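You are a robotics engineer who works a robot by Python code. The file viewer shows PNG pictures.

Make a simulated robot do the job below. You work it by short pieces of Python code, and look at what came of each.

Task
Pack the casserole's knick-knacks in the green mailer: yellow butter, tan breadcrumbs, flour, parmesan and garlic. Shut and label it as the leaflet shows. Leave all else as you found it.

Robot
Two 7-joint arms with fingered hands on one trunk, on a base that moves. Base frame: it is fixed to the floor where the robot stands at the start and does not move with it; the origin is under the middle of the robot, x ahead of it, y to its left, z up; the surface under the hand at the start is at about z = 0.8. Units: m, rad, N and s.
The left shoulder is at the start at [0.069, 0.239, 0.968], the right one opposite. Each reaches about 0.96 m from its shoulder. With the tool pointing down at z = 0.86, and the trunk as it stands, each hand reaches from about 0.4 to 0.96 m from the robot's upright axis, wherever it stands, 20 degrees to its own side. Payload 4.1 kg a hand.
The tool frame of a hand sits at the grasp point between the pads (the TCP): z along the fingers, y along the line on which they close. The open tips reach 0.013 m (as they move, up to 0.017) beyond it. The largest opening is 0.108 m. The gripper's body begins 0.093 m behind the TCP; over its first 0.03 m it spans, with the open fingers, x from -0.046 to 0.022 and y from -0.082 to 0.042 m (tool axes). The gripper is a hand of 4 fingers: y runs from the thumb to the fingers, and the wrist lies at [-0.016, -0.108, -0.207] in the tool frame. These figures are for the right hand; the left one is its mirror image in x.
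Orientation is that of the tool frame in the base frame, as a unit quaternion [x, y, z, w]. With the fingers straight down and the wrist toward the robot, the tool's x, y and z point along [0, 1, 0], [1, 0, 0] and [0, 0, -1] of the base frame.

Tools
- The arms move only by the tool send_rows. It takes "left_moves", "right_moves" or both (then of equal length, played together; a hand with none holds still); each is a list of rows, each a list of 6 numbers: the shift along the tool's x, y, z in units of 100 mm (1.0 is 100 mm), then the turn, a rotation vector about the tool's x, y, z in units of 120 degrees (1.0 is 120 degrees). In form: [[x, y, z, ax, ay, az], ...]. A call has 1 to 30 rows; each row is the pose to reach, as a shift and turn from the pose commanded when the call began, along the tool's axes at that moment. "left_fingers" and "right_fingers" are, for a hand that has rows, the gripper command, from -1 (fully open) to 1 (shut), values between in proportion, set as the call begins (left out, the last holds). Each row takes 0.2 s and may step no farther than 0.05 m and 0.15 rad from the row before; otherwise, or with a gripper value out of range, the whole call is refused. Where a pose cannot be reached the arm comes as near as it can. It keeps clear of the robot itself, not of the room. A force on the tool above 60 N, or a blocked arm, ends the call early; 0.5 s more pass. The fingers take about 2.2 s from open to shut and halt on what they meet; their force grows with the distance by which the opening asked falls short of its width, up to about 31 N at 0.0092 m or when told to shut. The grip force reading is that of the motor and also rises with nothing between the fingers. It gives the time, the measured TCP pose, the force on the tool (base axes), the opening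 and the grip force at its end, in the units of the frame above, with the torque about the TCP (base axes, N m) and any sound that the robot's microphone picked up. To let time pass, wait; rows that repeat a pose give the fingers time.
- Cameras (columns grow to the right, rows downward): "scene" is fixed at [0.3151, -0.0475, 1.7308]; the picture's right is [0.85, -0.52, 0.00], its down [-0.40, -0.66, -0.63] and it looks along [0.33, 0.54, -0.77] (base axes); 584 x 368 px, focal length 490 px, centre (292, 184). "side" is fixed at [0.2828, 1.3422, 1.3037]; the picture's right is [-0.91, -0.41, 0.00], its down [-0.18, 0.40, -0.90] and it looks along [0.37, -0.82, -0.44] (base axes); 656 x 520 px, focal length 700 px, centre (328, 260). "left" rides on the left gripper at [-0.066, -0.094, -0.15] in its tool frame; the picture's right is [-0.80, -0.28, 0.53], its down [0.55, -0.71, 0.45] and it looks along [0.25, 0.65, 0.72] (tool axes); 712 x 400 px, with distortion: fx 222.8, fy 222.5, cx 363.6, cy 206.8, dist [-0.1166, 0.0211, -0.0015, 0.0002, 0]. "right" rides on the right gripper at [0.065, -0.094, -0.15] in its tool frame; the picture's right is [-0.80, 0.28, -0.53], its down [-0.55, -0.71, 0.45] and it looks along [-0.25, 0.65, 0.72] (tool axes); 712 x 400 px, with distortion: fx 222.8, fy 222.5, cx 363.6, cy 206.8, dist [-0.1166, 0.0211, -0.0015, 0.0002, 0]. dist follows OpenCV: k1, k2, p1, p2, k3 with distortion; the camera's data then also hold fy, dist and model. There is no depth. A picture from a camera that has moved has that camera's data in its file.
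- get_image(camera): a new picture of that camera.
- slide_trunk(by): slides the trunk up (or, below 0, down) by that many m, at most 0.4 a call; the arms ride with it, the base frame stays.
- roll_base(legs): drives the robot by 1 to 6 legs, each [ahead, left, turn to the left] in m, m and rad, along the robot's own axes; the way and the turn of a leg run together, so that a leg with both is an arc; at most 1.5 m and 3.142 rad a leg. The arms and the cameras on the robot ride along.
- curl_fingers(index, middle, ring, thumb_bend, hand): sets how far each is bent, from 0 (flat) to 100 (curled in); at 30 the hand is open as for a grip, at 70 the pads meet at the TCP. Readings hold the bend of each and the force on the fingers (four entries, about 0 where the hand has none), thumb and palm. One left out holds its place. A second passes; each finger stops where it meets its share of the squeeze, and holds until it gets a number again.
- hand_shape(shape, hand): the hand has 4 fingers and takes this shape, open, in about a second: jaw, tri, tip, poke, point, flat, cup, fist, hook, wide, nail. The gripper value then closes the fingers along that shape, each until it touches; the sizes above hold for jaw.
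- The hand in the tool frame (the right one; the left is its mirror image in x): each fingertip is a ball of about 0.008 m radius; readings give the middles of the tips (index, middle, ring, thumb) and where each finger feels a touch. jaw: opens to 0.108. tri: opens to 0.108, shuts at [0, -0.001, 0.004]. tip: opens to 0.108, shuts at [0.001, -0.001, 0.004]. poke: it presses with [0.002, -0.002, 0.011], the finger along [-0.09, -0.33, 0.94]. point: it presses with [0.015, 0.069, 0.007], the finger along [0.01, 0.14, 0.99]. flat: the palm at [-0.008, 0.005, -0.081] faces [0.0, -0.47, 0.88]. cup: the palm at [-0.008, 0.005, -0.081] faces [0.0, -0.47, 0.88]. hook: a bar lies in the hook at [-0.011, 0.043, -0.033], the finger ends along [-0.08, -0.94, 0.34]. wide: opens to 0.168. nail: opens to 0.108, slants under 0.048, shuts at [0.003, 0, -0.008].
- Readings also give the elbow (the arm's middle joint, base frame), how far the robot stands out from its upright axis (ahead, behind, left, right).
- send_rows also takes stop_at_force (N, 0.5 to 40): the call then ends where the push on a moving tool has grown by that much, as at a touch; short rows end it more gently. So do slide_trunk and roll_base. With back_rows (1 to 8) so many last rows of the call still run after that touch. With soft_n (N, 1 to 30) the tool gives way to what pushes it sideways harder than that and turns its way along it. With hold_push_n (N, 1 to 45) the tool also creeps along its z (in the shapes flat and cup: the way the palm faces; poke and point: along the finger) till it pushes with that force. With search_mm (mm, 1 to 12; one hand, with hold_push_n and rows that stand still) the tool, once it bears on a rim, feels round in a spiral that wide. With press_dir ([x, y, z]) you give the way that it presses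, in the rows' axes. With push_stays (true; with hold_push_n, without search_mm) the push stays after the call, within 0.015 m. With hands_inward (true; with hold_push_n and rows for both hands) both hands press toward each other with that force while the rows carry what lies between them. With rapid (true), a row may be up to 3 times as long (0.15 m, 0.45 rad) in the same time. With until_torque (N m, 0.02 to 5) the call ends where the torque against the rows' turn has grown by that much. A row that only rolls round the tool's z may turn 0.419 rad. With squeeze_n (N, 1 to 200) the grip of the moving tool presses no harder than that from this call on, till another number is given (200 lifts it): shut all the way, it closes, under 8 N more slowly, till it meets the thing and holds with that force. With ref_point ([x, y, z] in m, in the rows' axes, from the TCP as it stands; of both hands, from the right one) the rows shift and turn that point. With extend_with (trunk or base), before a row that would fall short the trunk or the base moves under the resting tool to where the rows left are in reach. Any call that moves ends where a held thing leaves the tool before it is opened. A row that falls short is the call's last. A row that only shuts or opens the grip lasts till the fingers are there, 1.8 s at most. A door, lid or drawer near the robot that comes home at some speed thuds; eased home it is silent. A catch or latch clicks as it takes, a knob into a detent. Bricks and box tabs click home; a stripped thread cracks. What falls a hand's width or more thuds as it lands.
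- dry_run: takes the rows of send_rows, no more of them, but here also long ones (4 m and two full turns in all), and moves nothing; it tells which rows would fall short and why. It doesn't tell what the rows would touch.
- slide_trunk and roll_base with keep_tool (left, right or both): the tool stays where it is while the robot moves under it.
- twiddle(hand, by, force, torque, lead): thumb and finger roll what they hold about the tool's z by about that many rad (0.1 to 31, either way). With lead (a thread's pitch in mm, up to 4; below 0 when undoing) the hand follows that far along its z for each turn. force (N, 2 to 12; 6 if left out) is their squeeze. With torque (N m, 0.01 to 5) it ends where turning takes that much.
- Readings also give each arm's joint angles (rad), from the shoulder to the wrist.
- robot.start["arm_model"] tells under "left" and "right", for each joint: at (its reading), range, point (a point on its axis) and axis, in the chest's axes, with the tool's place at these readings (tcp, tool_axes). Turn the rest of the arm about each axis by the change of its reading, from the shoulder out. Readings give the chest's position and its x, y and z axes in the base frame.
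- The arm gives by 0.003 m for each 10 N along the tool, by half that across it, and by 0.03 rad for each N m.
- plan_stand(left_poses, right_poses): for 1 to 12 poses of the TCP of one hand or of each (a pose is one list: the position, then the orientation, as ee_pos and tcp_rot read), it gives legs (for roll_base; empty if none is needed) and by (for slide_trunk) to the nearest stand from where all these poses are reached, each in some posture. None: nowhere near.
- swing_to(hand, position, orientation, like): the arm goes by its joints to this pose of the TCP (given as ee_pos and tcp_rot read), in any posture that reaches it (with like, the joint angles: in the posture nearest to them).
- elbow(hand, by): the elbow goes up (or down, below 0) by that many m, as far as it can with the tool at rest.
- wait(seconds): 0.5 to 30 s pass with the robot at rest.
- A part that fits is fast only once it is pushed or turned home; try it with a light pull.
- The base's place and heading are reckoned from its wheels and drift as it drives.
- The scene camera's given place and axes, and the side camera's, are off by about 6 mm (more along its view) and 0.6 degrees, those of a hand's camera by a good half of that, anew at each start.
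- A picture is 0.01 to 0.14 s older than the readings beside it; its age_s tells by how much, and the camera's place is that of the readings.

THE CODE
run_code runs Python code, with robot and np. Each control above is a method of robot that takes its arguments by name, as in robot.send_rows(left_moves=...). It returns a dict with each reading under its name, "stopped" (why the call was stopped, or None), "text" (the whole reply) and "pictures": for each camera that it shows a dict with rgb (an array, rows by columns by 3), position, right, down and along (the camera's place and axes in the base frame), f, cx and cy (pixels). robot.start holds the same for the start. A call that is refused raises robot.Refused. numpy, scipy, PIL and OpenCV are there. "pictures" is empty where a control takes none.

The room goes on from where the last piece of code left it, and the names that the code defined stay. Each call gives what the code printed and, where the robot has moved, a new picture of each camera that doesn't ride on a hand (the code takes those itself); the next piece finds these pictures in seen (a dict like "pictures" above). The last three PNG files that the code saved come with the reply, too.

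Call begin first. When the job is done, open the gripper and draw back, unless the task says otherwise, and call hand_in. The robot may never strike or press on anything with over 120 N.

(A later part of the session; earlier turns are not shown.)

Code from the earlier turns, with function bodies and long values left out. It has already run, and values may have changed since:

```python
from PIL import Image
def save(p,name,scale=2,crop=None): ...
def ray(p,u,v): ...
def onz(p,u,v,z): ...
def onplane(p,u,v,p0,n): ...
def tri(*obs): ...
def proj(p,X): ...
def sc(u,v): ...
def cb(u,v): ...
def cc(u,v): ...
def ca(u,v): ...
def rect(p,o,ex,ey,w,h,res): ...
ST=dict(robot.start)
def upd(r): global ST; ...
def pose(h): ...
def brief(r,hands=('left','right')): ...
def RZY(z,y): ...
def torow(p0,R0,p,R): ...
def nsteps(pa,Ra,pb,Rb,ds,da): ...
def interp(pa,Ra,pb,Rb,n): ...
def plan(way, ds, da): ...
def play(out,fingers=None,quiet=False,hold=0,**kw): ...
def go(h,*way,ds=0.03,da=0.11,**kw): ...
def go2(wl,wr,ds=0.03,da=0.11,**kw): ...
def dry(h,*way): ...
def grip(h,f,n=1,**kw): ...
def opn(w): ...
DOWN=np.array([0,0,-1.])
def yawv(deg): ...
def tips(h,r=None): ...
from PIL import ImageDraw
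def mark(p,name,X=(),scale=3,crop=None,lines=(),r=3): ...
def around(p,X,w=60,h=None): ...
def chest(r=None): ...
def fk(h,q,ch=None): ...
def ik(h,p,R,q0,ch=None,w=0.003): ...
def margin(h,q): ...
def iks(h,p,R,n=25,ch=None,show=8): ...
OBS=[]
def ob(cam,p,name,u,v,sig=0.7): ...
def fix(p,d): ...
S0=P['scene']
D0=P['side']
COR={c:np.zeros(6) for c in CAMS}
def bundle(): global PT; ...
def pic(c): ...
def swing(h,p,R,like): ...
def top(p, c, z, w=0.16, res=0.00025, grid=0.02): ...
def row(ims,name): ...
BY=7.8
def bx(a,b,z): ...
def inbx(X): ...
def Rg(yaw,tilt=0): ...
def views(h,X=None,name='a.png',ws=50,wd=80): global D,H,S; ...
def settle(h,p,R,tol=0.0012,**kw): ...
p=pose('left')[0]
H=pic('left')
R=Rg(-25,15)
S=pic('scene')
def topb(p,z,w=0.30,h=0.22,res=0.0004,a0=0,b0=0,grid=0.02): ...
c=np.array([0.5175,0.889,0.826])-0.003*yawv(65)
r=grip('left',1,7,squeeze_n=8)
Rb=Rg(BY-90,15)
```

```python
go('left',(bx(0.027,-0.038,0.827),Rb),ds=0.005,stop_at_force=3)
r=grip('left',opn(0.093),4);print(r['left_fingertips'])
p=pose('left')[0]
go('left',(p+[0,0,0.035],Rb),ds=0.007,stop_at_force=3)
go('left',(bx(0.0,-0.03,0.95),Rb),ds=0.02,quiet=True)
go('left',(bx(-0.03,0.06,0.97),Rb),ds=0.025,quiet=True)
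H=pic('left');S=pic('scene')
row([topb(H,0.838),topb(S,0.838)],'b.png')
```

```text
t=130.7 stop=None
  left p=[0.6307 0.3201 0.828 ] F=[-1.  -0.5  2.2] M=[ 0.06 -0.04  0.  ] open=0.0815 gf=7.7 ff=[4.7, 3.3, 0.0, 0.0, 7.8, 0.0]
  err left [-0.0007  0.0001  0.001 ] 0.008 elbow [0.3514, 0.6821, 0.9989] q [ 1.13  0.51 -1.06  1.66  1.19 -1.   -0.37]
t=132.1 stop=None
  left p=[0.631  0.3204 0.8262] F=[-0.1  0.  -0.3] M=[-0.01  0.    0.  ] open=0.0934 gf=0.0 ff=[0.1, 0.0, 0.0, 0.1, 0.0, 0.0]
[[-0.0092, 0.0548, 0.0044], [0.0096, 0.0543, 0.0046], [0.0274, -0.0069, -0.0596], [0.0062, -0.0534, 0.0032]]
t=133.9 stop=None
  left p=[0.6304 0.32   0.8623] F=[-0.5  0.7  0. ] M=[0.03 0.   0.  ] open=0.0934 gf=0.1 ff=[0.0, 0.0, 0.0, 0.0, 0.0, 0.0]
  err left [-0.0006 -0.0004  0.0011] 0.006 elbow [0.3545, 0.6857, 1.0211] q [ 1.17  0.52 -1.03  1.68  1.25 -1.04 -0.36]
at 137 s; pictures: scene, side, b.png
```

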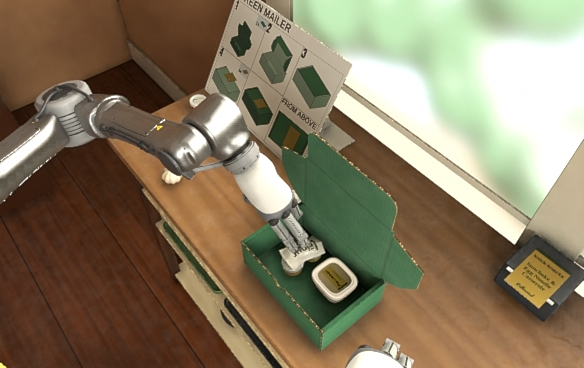

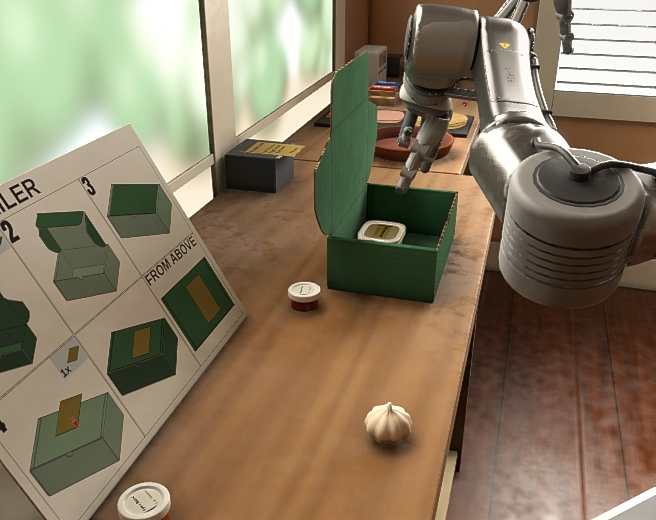

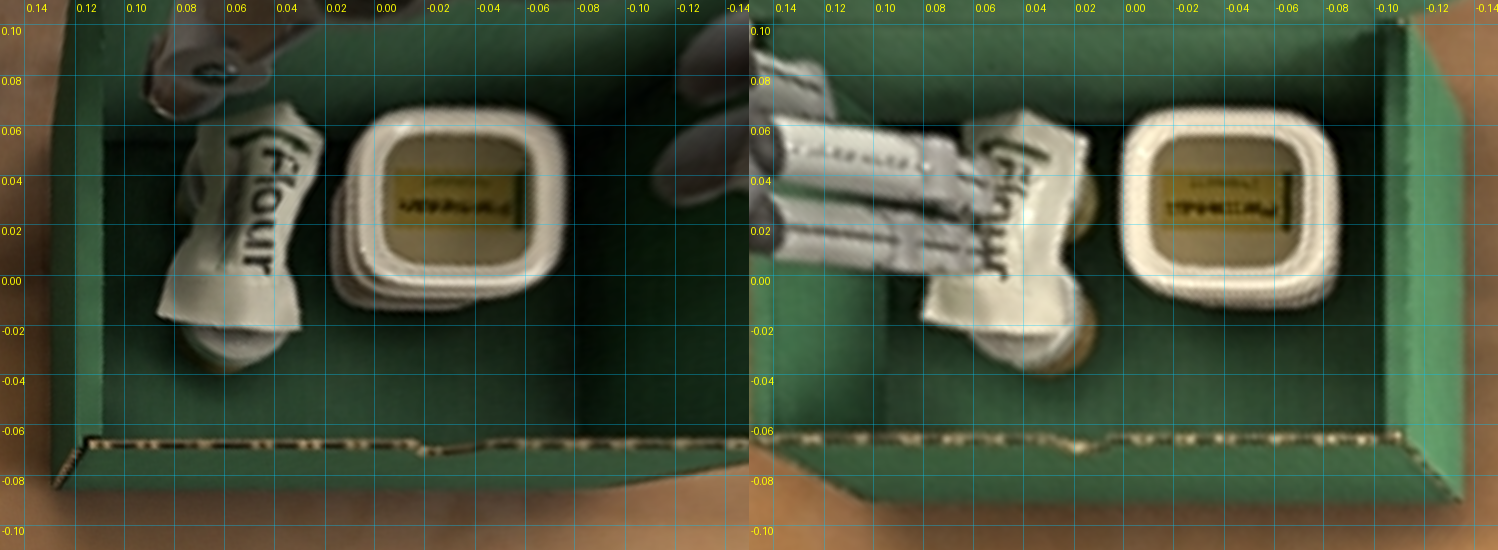

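```python
R=Rg(-35,0);c=np.array([0.4655,0.766,0.8195])
go('left',(bx(-0.05,0.25,0.97),Rg(-55,5)),(c+[0,0,0.12],R),(c+[0,0,0.05],R),fingers=opn(0.078))
go('left',(c,R),ds=0.012,stop_at_force=4);settle('left',c,R)
r=grip('left',1,8,squeeze_n=7);print(r['left_fingertips'])
go('left',(pose('left')[0]+[0,0,0.04],R),ds=0.01)
views('left')
```

```text
t=140.9 stop=None
  left p=[0.4643 0.7655 0.8692] F=[-0.7 -0.4  0.1] M=[-0.01 -0.01  0.01] open=0.0776 gf=0.1 ff=[0.1, 0.0, 0.1, 0.1, 0.0, 0.1]
  err left [-0.0012 -0.0005 -0.0003] 0.005 elbow [0.0546, 0.9276, 1.1207] q [ 0.56  1.56 -0.65  2.09  1.58 -0.81 -0.08]
t=143.4 stop=None
  left p=[0.4665 0.7662 0.821 ] F=[-0.6  0.2  0.3] M=[ 0.01  0.   -0.02] open=0.0776 gf=0.1 ff=[0.0, 0.0, 0.0, 0.0, 0.0, 0.0]
  err left [0.001  0.0002 0.0015] 0.01 elbow [0.0571, 0.9254, 1.0947] q [ 0.5   1.49 -0.69  2.06  1.48 -0.74 -0.08]
t=147.6 stop=None
  left p=[0.4662 0.7658 0.8202] F=[-0.4 -0.2  0.3] M=[ 0.02  0.   -0.03] open=0.0428 gf=7.0 ff=[3.2, 3.9, 0.1, 0.1, 6.8, 0.1]
[[-0.0101, 0.0271, 0.0038], [0.009, 0.0281, 0.0052], [0.0276, -0.0036, -0.0715], [0.0031, -0.0317, 0.0026]]
t=148.9 stop=None
  left p=[0.4651 0.7667 0.8618] F=[-0.4  0.1 -0.5] M=[ 0.01  0.02 -0.07] open=0.0434 gf=7.3 ff=[3.2, 3.9, 0.1, 0.1, 7.0, 0.1]
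  err left [-0.0011  0.0009  0.0016] 0.006 elbow [0.0524, 0.9304, 1.1165] q [ 0.54  1.54 -0.65  2.08  1.56 -0.79 -0.08]
at 149 s; pictures: scene, side, a.png
```

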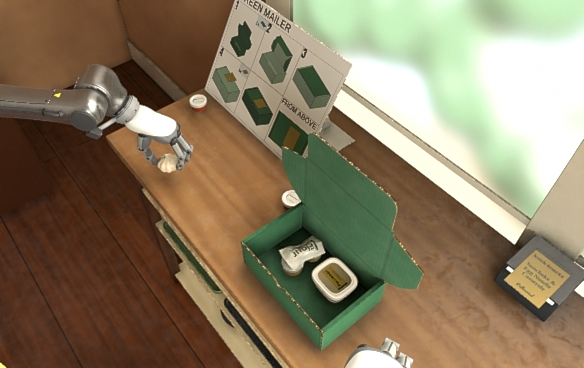

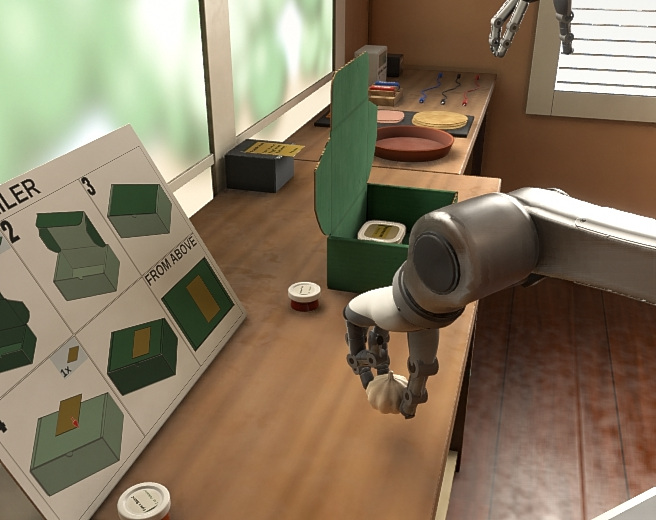

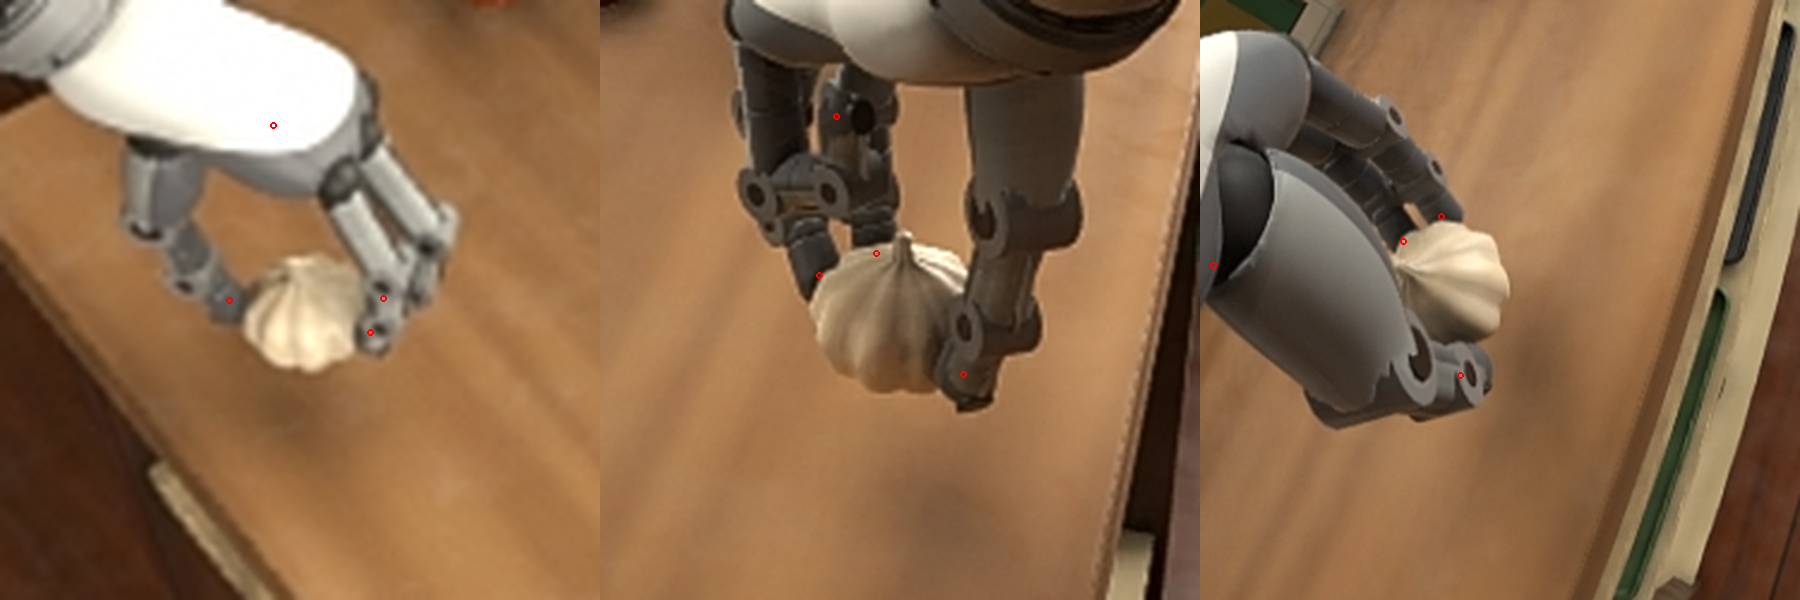

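```python
Rb=Rg(BY-90,0)
go('left',(np.array([0.47,0.75,0.95]),R),(bx(-0.04,0.2,0.95),Rg(-65,0)),(bx(-0.036,-0.028,0.95),Rb),(bx(-0.036,-0.028,0.875),Rb),ds=0.025)
if not ST['stopped']:
    go('left',(bx(-0.037,-0.028,0.827),Rb),ds=0.007,stop_at_force=3)
if not ST['stopped']:
    go('left',(bx(-0.025,-0.028,0.826),Rb),ds=0.003,stop_at_force=2.5)
    p=pose('left')[0];p[2]=0.8215
    go('left',(p,Rb),ds=0.003,stop_at_force=2.5)
views('left',ws=60)
```

```text
t=155.2 stop=None
  left p=[0.5682 0.3202 0.8736] F=[0.4 0.1 0.3] M=[-0.01  0.01 -0.03] open=0.0430 gf=7.1 ff=[3.0, 4.1, 0.0, 0.0, 6.7, 0.0]
  err left [ 0.0006 -0.0012 -0.0014] 0.005 elbow [0.3549, 0.6977, 1.0268] q [ 1.18  0.56 -0.99  1.76  1.48 -1.16 -0.26]
t=157.4 stop=None
  left p=[0.5655 0.3207 0.826 ] F=[-0.4  1.1 -1.4] M=[ 0.01 -0.01  0.03] open=0.0430 gf=7.1 ff=[2.9, 4.1, 0.1, 0.0, 6.7, 0.1]
  err left [-0.0011 -0.0005 -0.001 ] 0.006 elbow [0.3484, 0.6984, 1.0034] q [ 1.12  0.54 -1.03  1.73  1.43 -1.12 -0.3 ]
t=158.7 stop=None
  left p=[0.5783 0.3242 0.8255] F=[ 0.2  0.2 -0.4] M=[ 0.02 -0.02  0.03] open=0.0430 gf=7.4 ff=[2.8, 4.1, 0.0, 0.0, 6.8, 0.0]
  err left [-0.0002  0.0013 -0.0005] 0.004 elbow [0.3534, 0.6907, 1.0054] q [ 1.13  0.53 -1.02  1.68  1.44 -1.12 -0.34]
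t=159.4 stop=None
  left p=[0.5789 0.3222 0.823 ] F=[-0.8 -0.6  1. ] M=[0.01 0.04 0.  ] open=0.0430 gf=7.2 ff=[2.9, 4.3, 0.0, 0.0, 7.0, 0.0]
  err left [ 0.0006 -0.002   0.0015] 0.004 elbow [0.3484, 0.6864, 1.0029] q [ 1.13  0.53 -1.02  1.68  1.44 -1.11 -0.34]
at 159 s; pictures: scene, side, a.png
```

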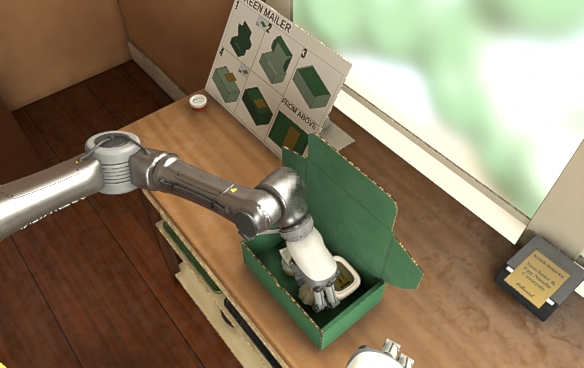

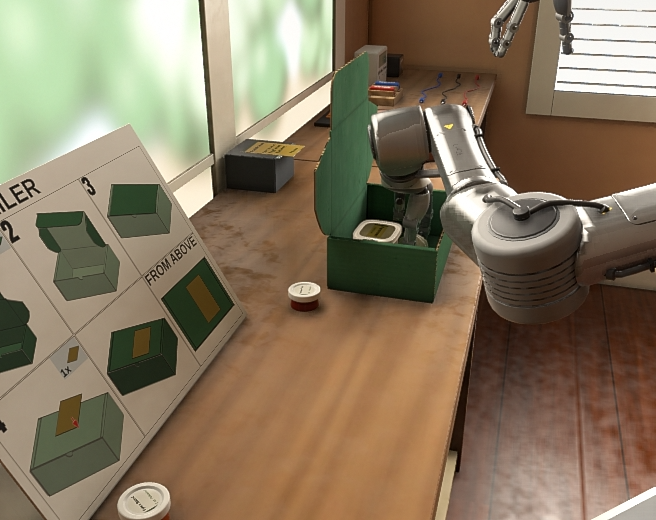

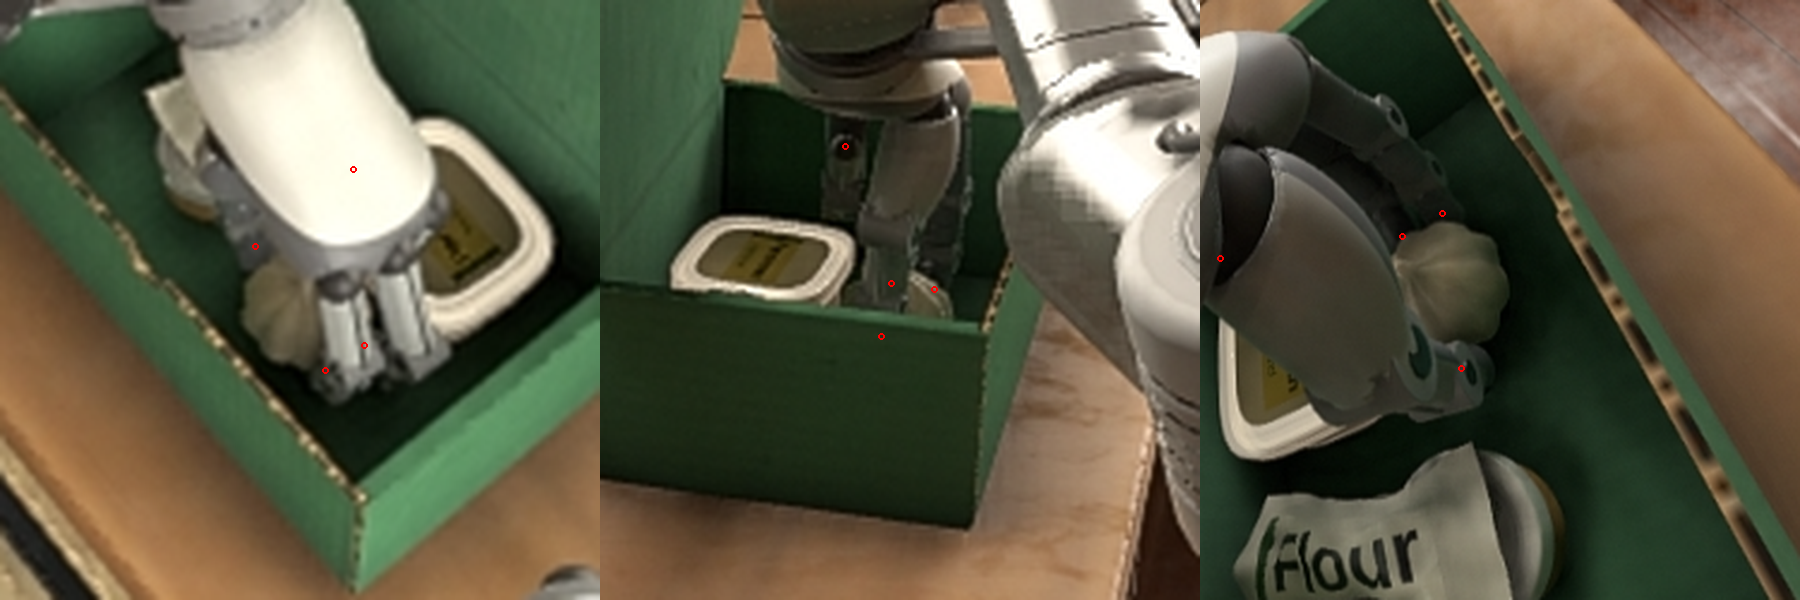

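```python
r=grip('left',opn(0.062),4)
p=pose('left')[0]
go('left',(p+[0,0,0.04]-0.003*yawv(BY),Rb),ds=0.008,quiet=True)
go('left',(bx(-0.035,-0.02,0.95),Rb),ds=0.02,quiet=True)
go('left',(bx(-0.06,0.2,1.0),Rg(-30,0)),quiet=True)
go2([(bx(-0.07,0.22,1.06),RZY(yawv(BY)*0.35+DOWN,yawv(BY-5)))],[(bx(-0.07,-0.22,1.06),RZY(yawv(BY)*0.35+DOWN,yawv(BY+5)))])
L4=pic('left');R4=pic('right');S4=pic('scene');D4=pic('side');T4r=tips('right')
save(L4,'a.png',2.4);save(R4,'b.png',2.4);save(S4,'c.png',6,(220,110,470,368))
```

```text
t=161.3 stop=None
  left p=[0.5789 0.3224 0.8227] F=[ 0.8  0.1 -0.3] M=[ 0.   -0.02  0.  ] open=0.0621 gf=0.1 ff=[0.0, 0.0, 0.0, 0.0, 0.1, 0.1]
t=169.3 stop=None
  left p=[0.5022 0.5618 1.0602] F=[-0.2 -0.4  0.6] M=[ 0.02 -0.02  0.01] open=0.0621 gf=0.0 ff=[0.0, 0.1, 0.1, 0.0, 0.0, 0.1]
  right p=[0.5598 0.1273 1.0579] F=[-0.7 -0.2 -0.2] M=[ 0.    0.   -0.02] open=0.1078 gf=0.1 ff=[0.0, 0.1, 0.1, 0.1, 0.1, 0.0]
  err left [ 0.0019 -0.0007  0.0002] 0.006 elbow [0.2454, 0.8409, 1.0368] q [ 0.96  0.98 -0.59  2.52  0.67 -1.8   1.2 ]
  err right [-0.0002  0.0008 -0.0021] 0.003 elbow [0.2809, -0.2362, 1.2137] q [ 1.35  1.5  -0.93  2.21 -2.07  1.18 -2.07]
at 169 s; pictures: scene, side, a.png, b.png, c.png
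```

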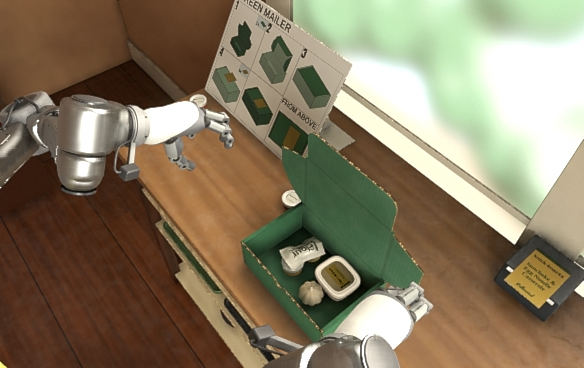

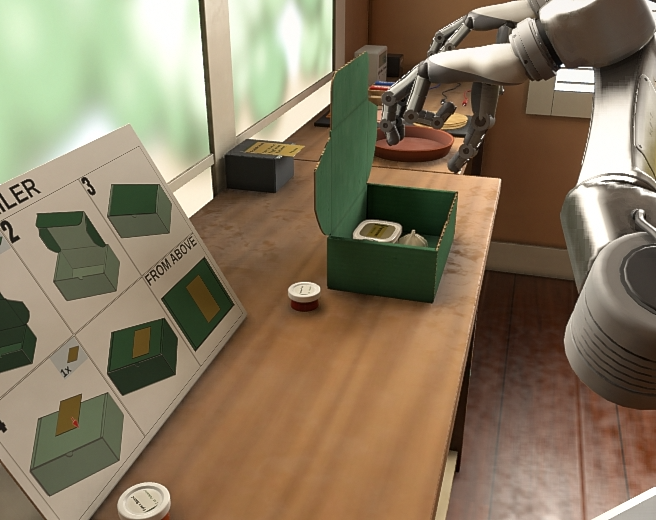

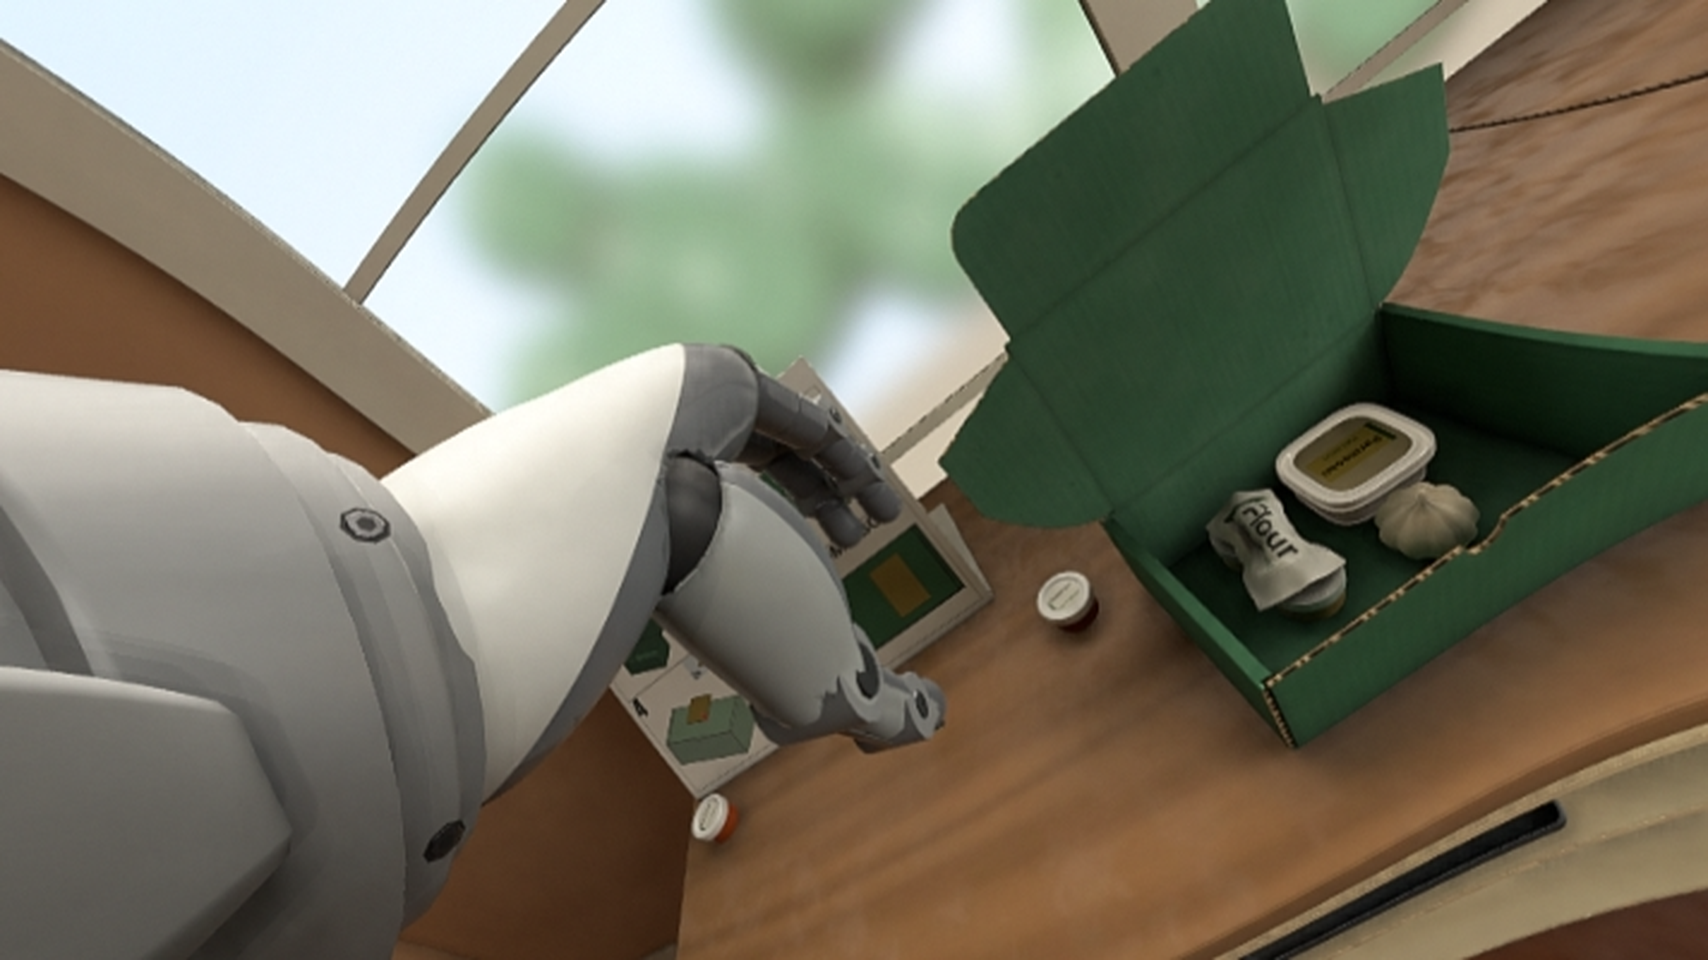

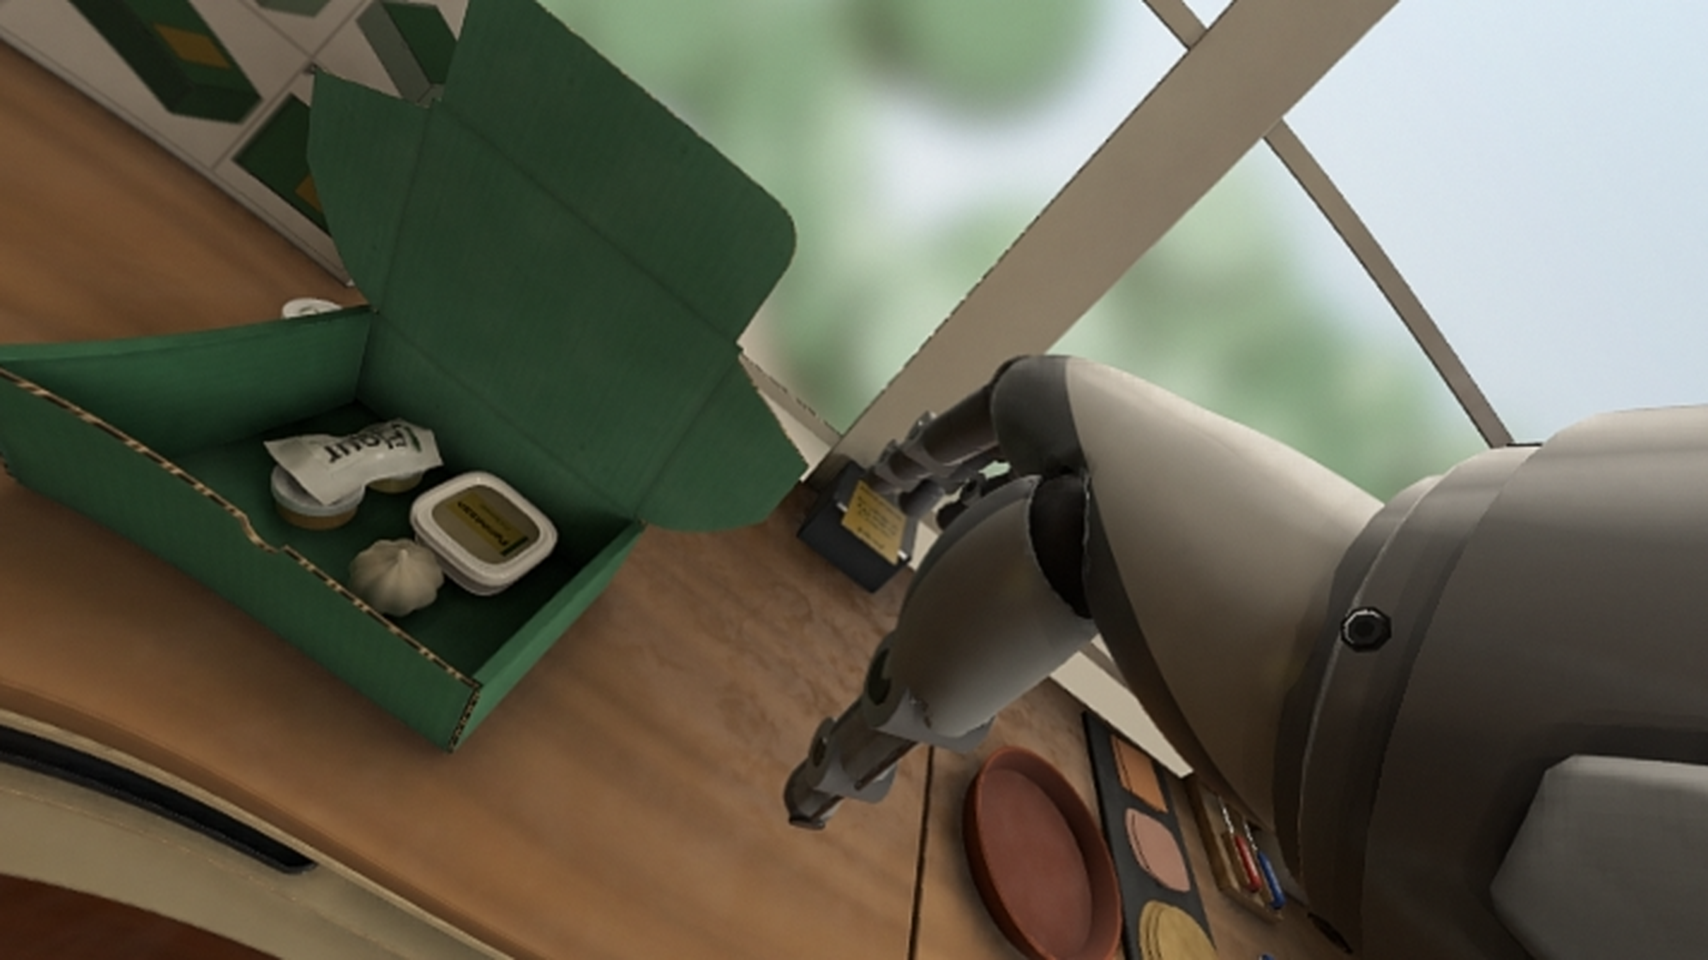

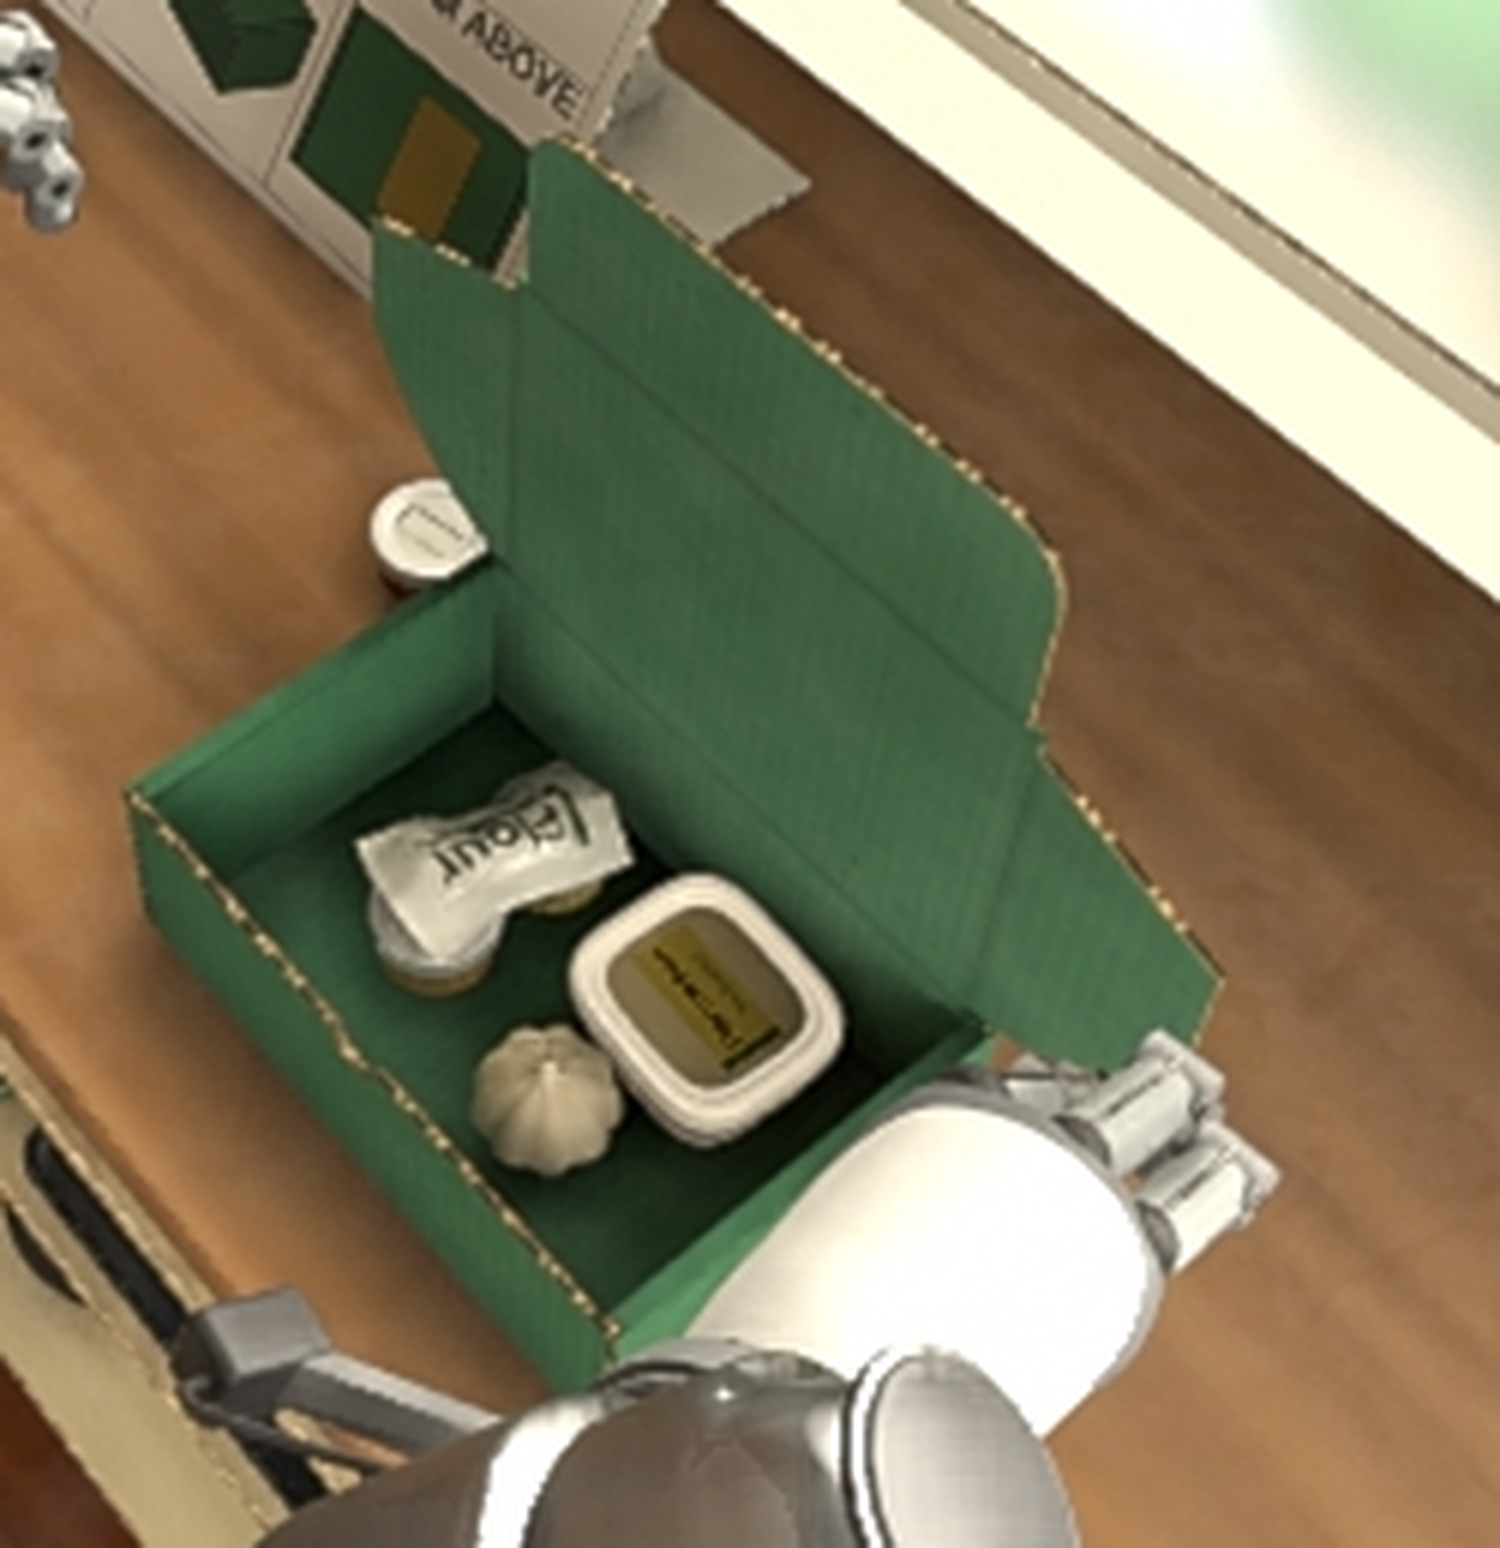

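```python
for n,(u,v) in dict(wL=(940,461),wR=(1440,64),wR2=(1448,152),cL=(1005,345),cR=(1321,96),FLb=(1296,748),FLt=(1265,686),red=(1062,597),spice=(711,816),lfBR=(993,598),flour1=(1259,611),flour2=(1344,559),hL=(1112,513),hR=(1380,305),notchL=(1467,548),notchR=(1505,519)).items(): ob('left',L4['raw'],n,u/2.4,v/2.4)
for n,(u,v) in dict(wL=(315,71),wR=(805,468),wR2=(767,520),cL=(433,98),cR=(742,347),FRb=(451,751),FRt=(479,686),lf6=(215,168),flour1=(263,440),flour2=(326,506),hL=(377,310),hR=(638,520),notchL=(238,515),notchR=(281,548),labFL=(841,523),labFR=(896,566)).items(): ob('right',R4['raw'],n,u/2.4,v/2.4)
for n,(u,v) in dict(wL=(376,220),wR=(1222,982),cL=(519,283),cR=(1041,738),flour1=(356,840),flour2=(421,957),red=(430,527),notchR=(382,1075),notchL=(337,1035)).items(): ob('scene',S4['raw'],n,220+u/6,110+v/6)
for n,(u,v) in dict(labFL=(1512,866),labFR=(1620,925),labBL=(1606,749),labBR=(1714,808),FRb=(964,1050)).items(): ob('scene',S0,n,u/3,v/3)
for n,(u,v) in dict(labFL=(378,466),labFR=(420,424),labBL=(176,448),labBR=(228,408),wL=(462,520),wR=(710,265),cL=(523,365)).items(): ob('side',D0,n,200+u/4,40+v/4)
OBS[:]=[o for o in OBS if o[2]!='lf3']
bundle()
for k,v in PT.items():
    if k[:2]!='lf': print(k,v,inbx(v))
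L4=fix(L4['raw'],COR['left']);R4=fix(R4['raw'],COR['right'])
def front(p,a,w=0.42,h=0.28,z0=1.01,res=0.0005,grid=0.02):
    o=bx(a,w/2,z0+h/2);im=Image.fromarray(rect(p,o,-yawv(BY+90),DOWN,w,h,res));d=ImageDraw.Draw(im,'RGBA')
    for z in np.arange(np.ceil((z0-h/2)/grid),(z0+h/2)/grid)*grid:
        v=(z0+h/2-z)/res;d.line((0,v,im.width,v),fill=(0,200,255,90));d.text((2,v),'%.2f'%z,fill=(255,255,0))
    for b in np.arange(np.ceil((-w/2)/grid),(w/2)/grid)*grid:
        u=(w/2-b)/res;d.line((u,0,u,im.height),fill=(0,200,255,90));d.text((u+2,2),'%.2f'%b,fill=(255,255,0))
    return im
row([front(L4,0.079),front(R4,0.079)],'a.png')
```

```text
scene [-0.0037 -0.0005  0.0104 -0.0055 -0.0012  0.0043]
side [ 0.0034  0.0002  0.0062 -0.0016  0.001   0.0013]
left [-0.002   0.0017 -0.0023 -0.0091 -0.0089 -0.001 ]
right [ 0.0032 -0.0002  0.0015  0.0037 -0.0013 -0.0023]
rms 1.3726521631913466 [('right', 'flour2', np.float64(2.1)), ('scene', 'flour2', np.float64(4.8)), ('scene', 'notchL', np.float64(3.2)), ('scene', 'labFL', np.float64(10.5)), ('scene', 'labBR', np.float64(4.0)), ('side', 'labBR', np.float64(3.6))]
BLb [0.6613 0.4891 0.8024] [0.0796 0.1255 0.8024]
BRt [0.6935 0.2464 0.8851] [ 0.0785 -0.1194  0.8851]
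FLb [0.5045 0.4651 0.8003] [-0.0791  0.123   0.8003]
FLt [0.5043 0.4653 0.8845] [-0.0792  0.1232  0.8845]
FRb [0.5387 0.2234 0.7991] [-0.078  -0.1212  0.7991]
FRt [0.5382 0.2247 0.8848] [-0.0783 -0.1198  0.8848]
butter [0.6348 0.7571 0.8264] [0.0897 0.3946 0.8264]
cL [0.662  0.4764 1.0398] [0.0785 0.1128 1.0398]
cR [0.6918 0.255  1.0395] [ 0.078  -0.1106  1.0395]
crumbs [0.4731 0.6677 0.8262] [-0.0827  0.328   0.8262]
flA [0.5855 0.6282 0.8042] [0.0233 0.2735 0.8042]
flB [0.6128 0.5776 0.8046] [0.0435 0.2197 0.8046]
flC [0.5433 0.5381 0.805 ] [-0.0307  0.19    0.805 ]
flD [0.5132 0.5889 0.8041] [-0.0537  0.2445  0.8041]
flour1 [0.5739 0.4378 0.8339] [-0.014   0.0865  0.8339]
flour2 [0.5737 0.3806 0.8362] [-0.0219  0.0298  0.8362]
garT [0.4657 0.7668 0.8441] [-0.0765  0.4272  0.8441]
hL [0.6613 0.4793 0.8878] [0.0782 0.1157 0.8878]
hR [0.6918 0.249  0.8873] [ 0.0772 -0.1166  0.8873]
labBL [1.0008 0.1464 0.8742] [ 0.3694 -0.2602  0.8742]
labBR [1.0168 0.0748 0.8764] [ 0.3756 -0.3332  0.8764]
labFL [0.8941 0.1292 0.8732] [ 0.2614 -0.2627  0.8732]
labFR [0.9078 0.0547 0.8733] [ 0.2649 -0.3384  0.8733]
notchL [0.5171 0.3554 0.887 ] [-0.0814  0.0125  0.887 ]
notchR [0.5215 0.3336 0.8848] [-0.08   -0.0096  0.8848]
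parm [0.5174 0.8891 0.8322] [-0.0087  0.5413  0.8322]
red [0.6712 0.547  0.8266] [0.0972 0.1815 0.8266]
spice [0.6291 0.969  0.8264] [0.1128 0.6053 0.8264]
wL [0.6517 0.548  1.0072] [0.0781 0.1851 1.0072]
wR [0.7023 0.1824 1.0052] [ 0.0786 -0.1839  1.0052]
wR2 [0.7058 0.1801 0.9515] [ 0.0817 -0.1868  0.9515]
at 169 s; pictures: a.png
```

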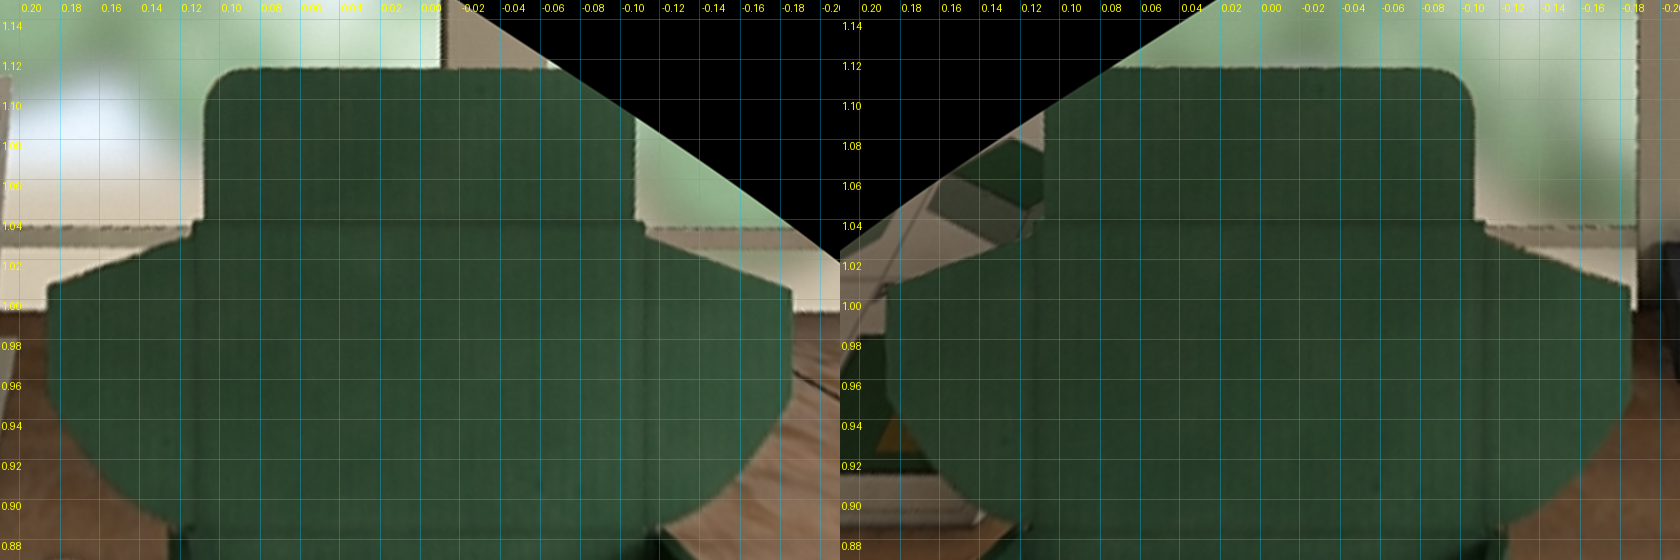

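```python
BC=np.array([0.5995,0.354,0.0])+0.001*yawv(BY+90)
go2([(bx(-0.05,0.24,1.0),Rg(BY,0))],[(bx(-0.08,-0.12,1.05),Rg(BY+90,0))],quiet=True)
upd(robot.hand_shape(shape='point',hand='left'));print(ST['left_fingertips'],ST['left_bend'])
S=pic('scene');D=pic('side');T=tips('left');X=pose('left')[0]+[0,0,0.05]
im1=mark(D,None,T,3,around(D,X,140));im2=mark(S,None,T,4.2,around(S,X,100));row([im1,im2],'a.png')
upd(robot.hand_shape(shape='flat',hand='left'));print(ST['left_fingertips'],ST['left_bend'])
S=pic('scene');D=pic('side');T=tips('left')
im1=mark(D,None,T,3,around(D,X,140));im2=mark(S,None,T,4.2,around(S,X,100));row([im1,im2],'b.png')
upd(robot.hand_shape(shape='poke',hand='left'));print(ST['left_fingertips'],ST['left_bend'])
S=pic('scene');D=pic('side');T=tips('left')
im1=mark(D,None,T,3,around(D,X,140));im2=mark(S,None,T,4.2,around(S,X,100));row([im1,im2],'c.png')
brief(ST);print(ST['left_joint angles'],ST['right_joint angles'])
```

```text
[[-0.0147, 0.069, -0.0001], [0.0108, -0.0079, -0.0587], [0.0272, -0.011, -0.0643], [-0.0105, 0.0356, -0.0284]] [27.0, 98.0, 98.0, 96.0]
[[-0.0133, 0.1036, -0.0253], [0.0118, 0.1078, -0.0128], [0.0343, 0.0966, -0.0179], [-0.0138, 0.0523, -0.029]] [1.0, 5.0, 7.0, 73.0]
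[[-0.0022, 0.0063, 0.0045], [0.0103, -0.0046, -0.0448], [0.027, -0.0072, -0.0555], [-0.0066, -0.0017, -0.0433]] [69.0, 90.0, 93.0, 100.0]
t=174.6 stop=None
  left p=[0.5091 0.5735 1.0286] F=[-0.5  0.9 -0.4] M=[0.01 0.   0.  ] open=0.0000 gf=0.0 ff=[0.0, 0.1, 0.0, 0.0, 0.1, 0.0]
  right p=[0.5507 0.17   1.0553] F=[-0.5 -0.1 -0.2] M=[-0.03  0.   -0.02] open=0.1078 gf=0.2 ff=[0.0, 0.0, 0.1, 0.0, 0.1, 0.0]
[0.965, 1.002, -0.614, 2.428, 0.822, -1.785, 1.234] [1.15, 1.401, -0.766, 1.972, -1.56, 0.99, -3.0]
at 175 s; pictures: scene, side, a.png, b.png, c.png
```

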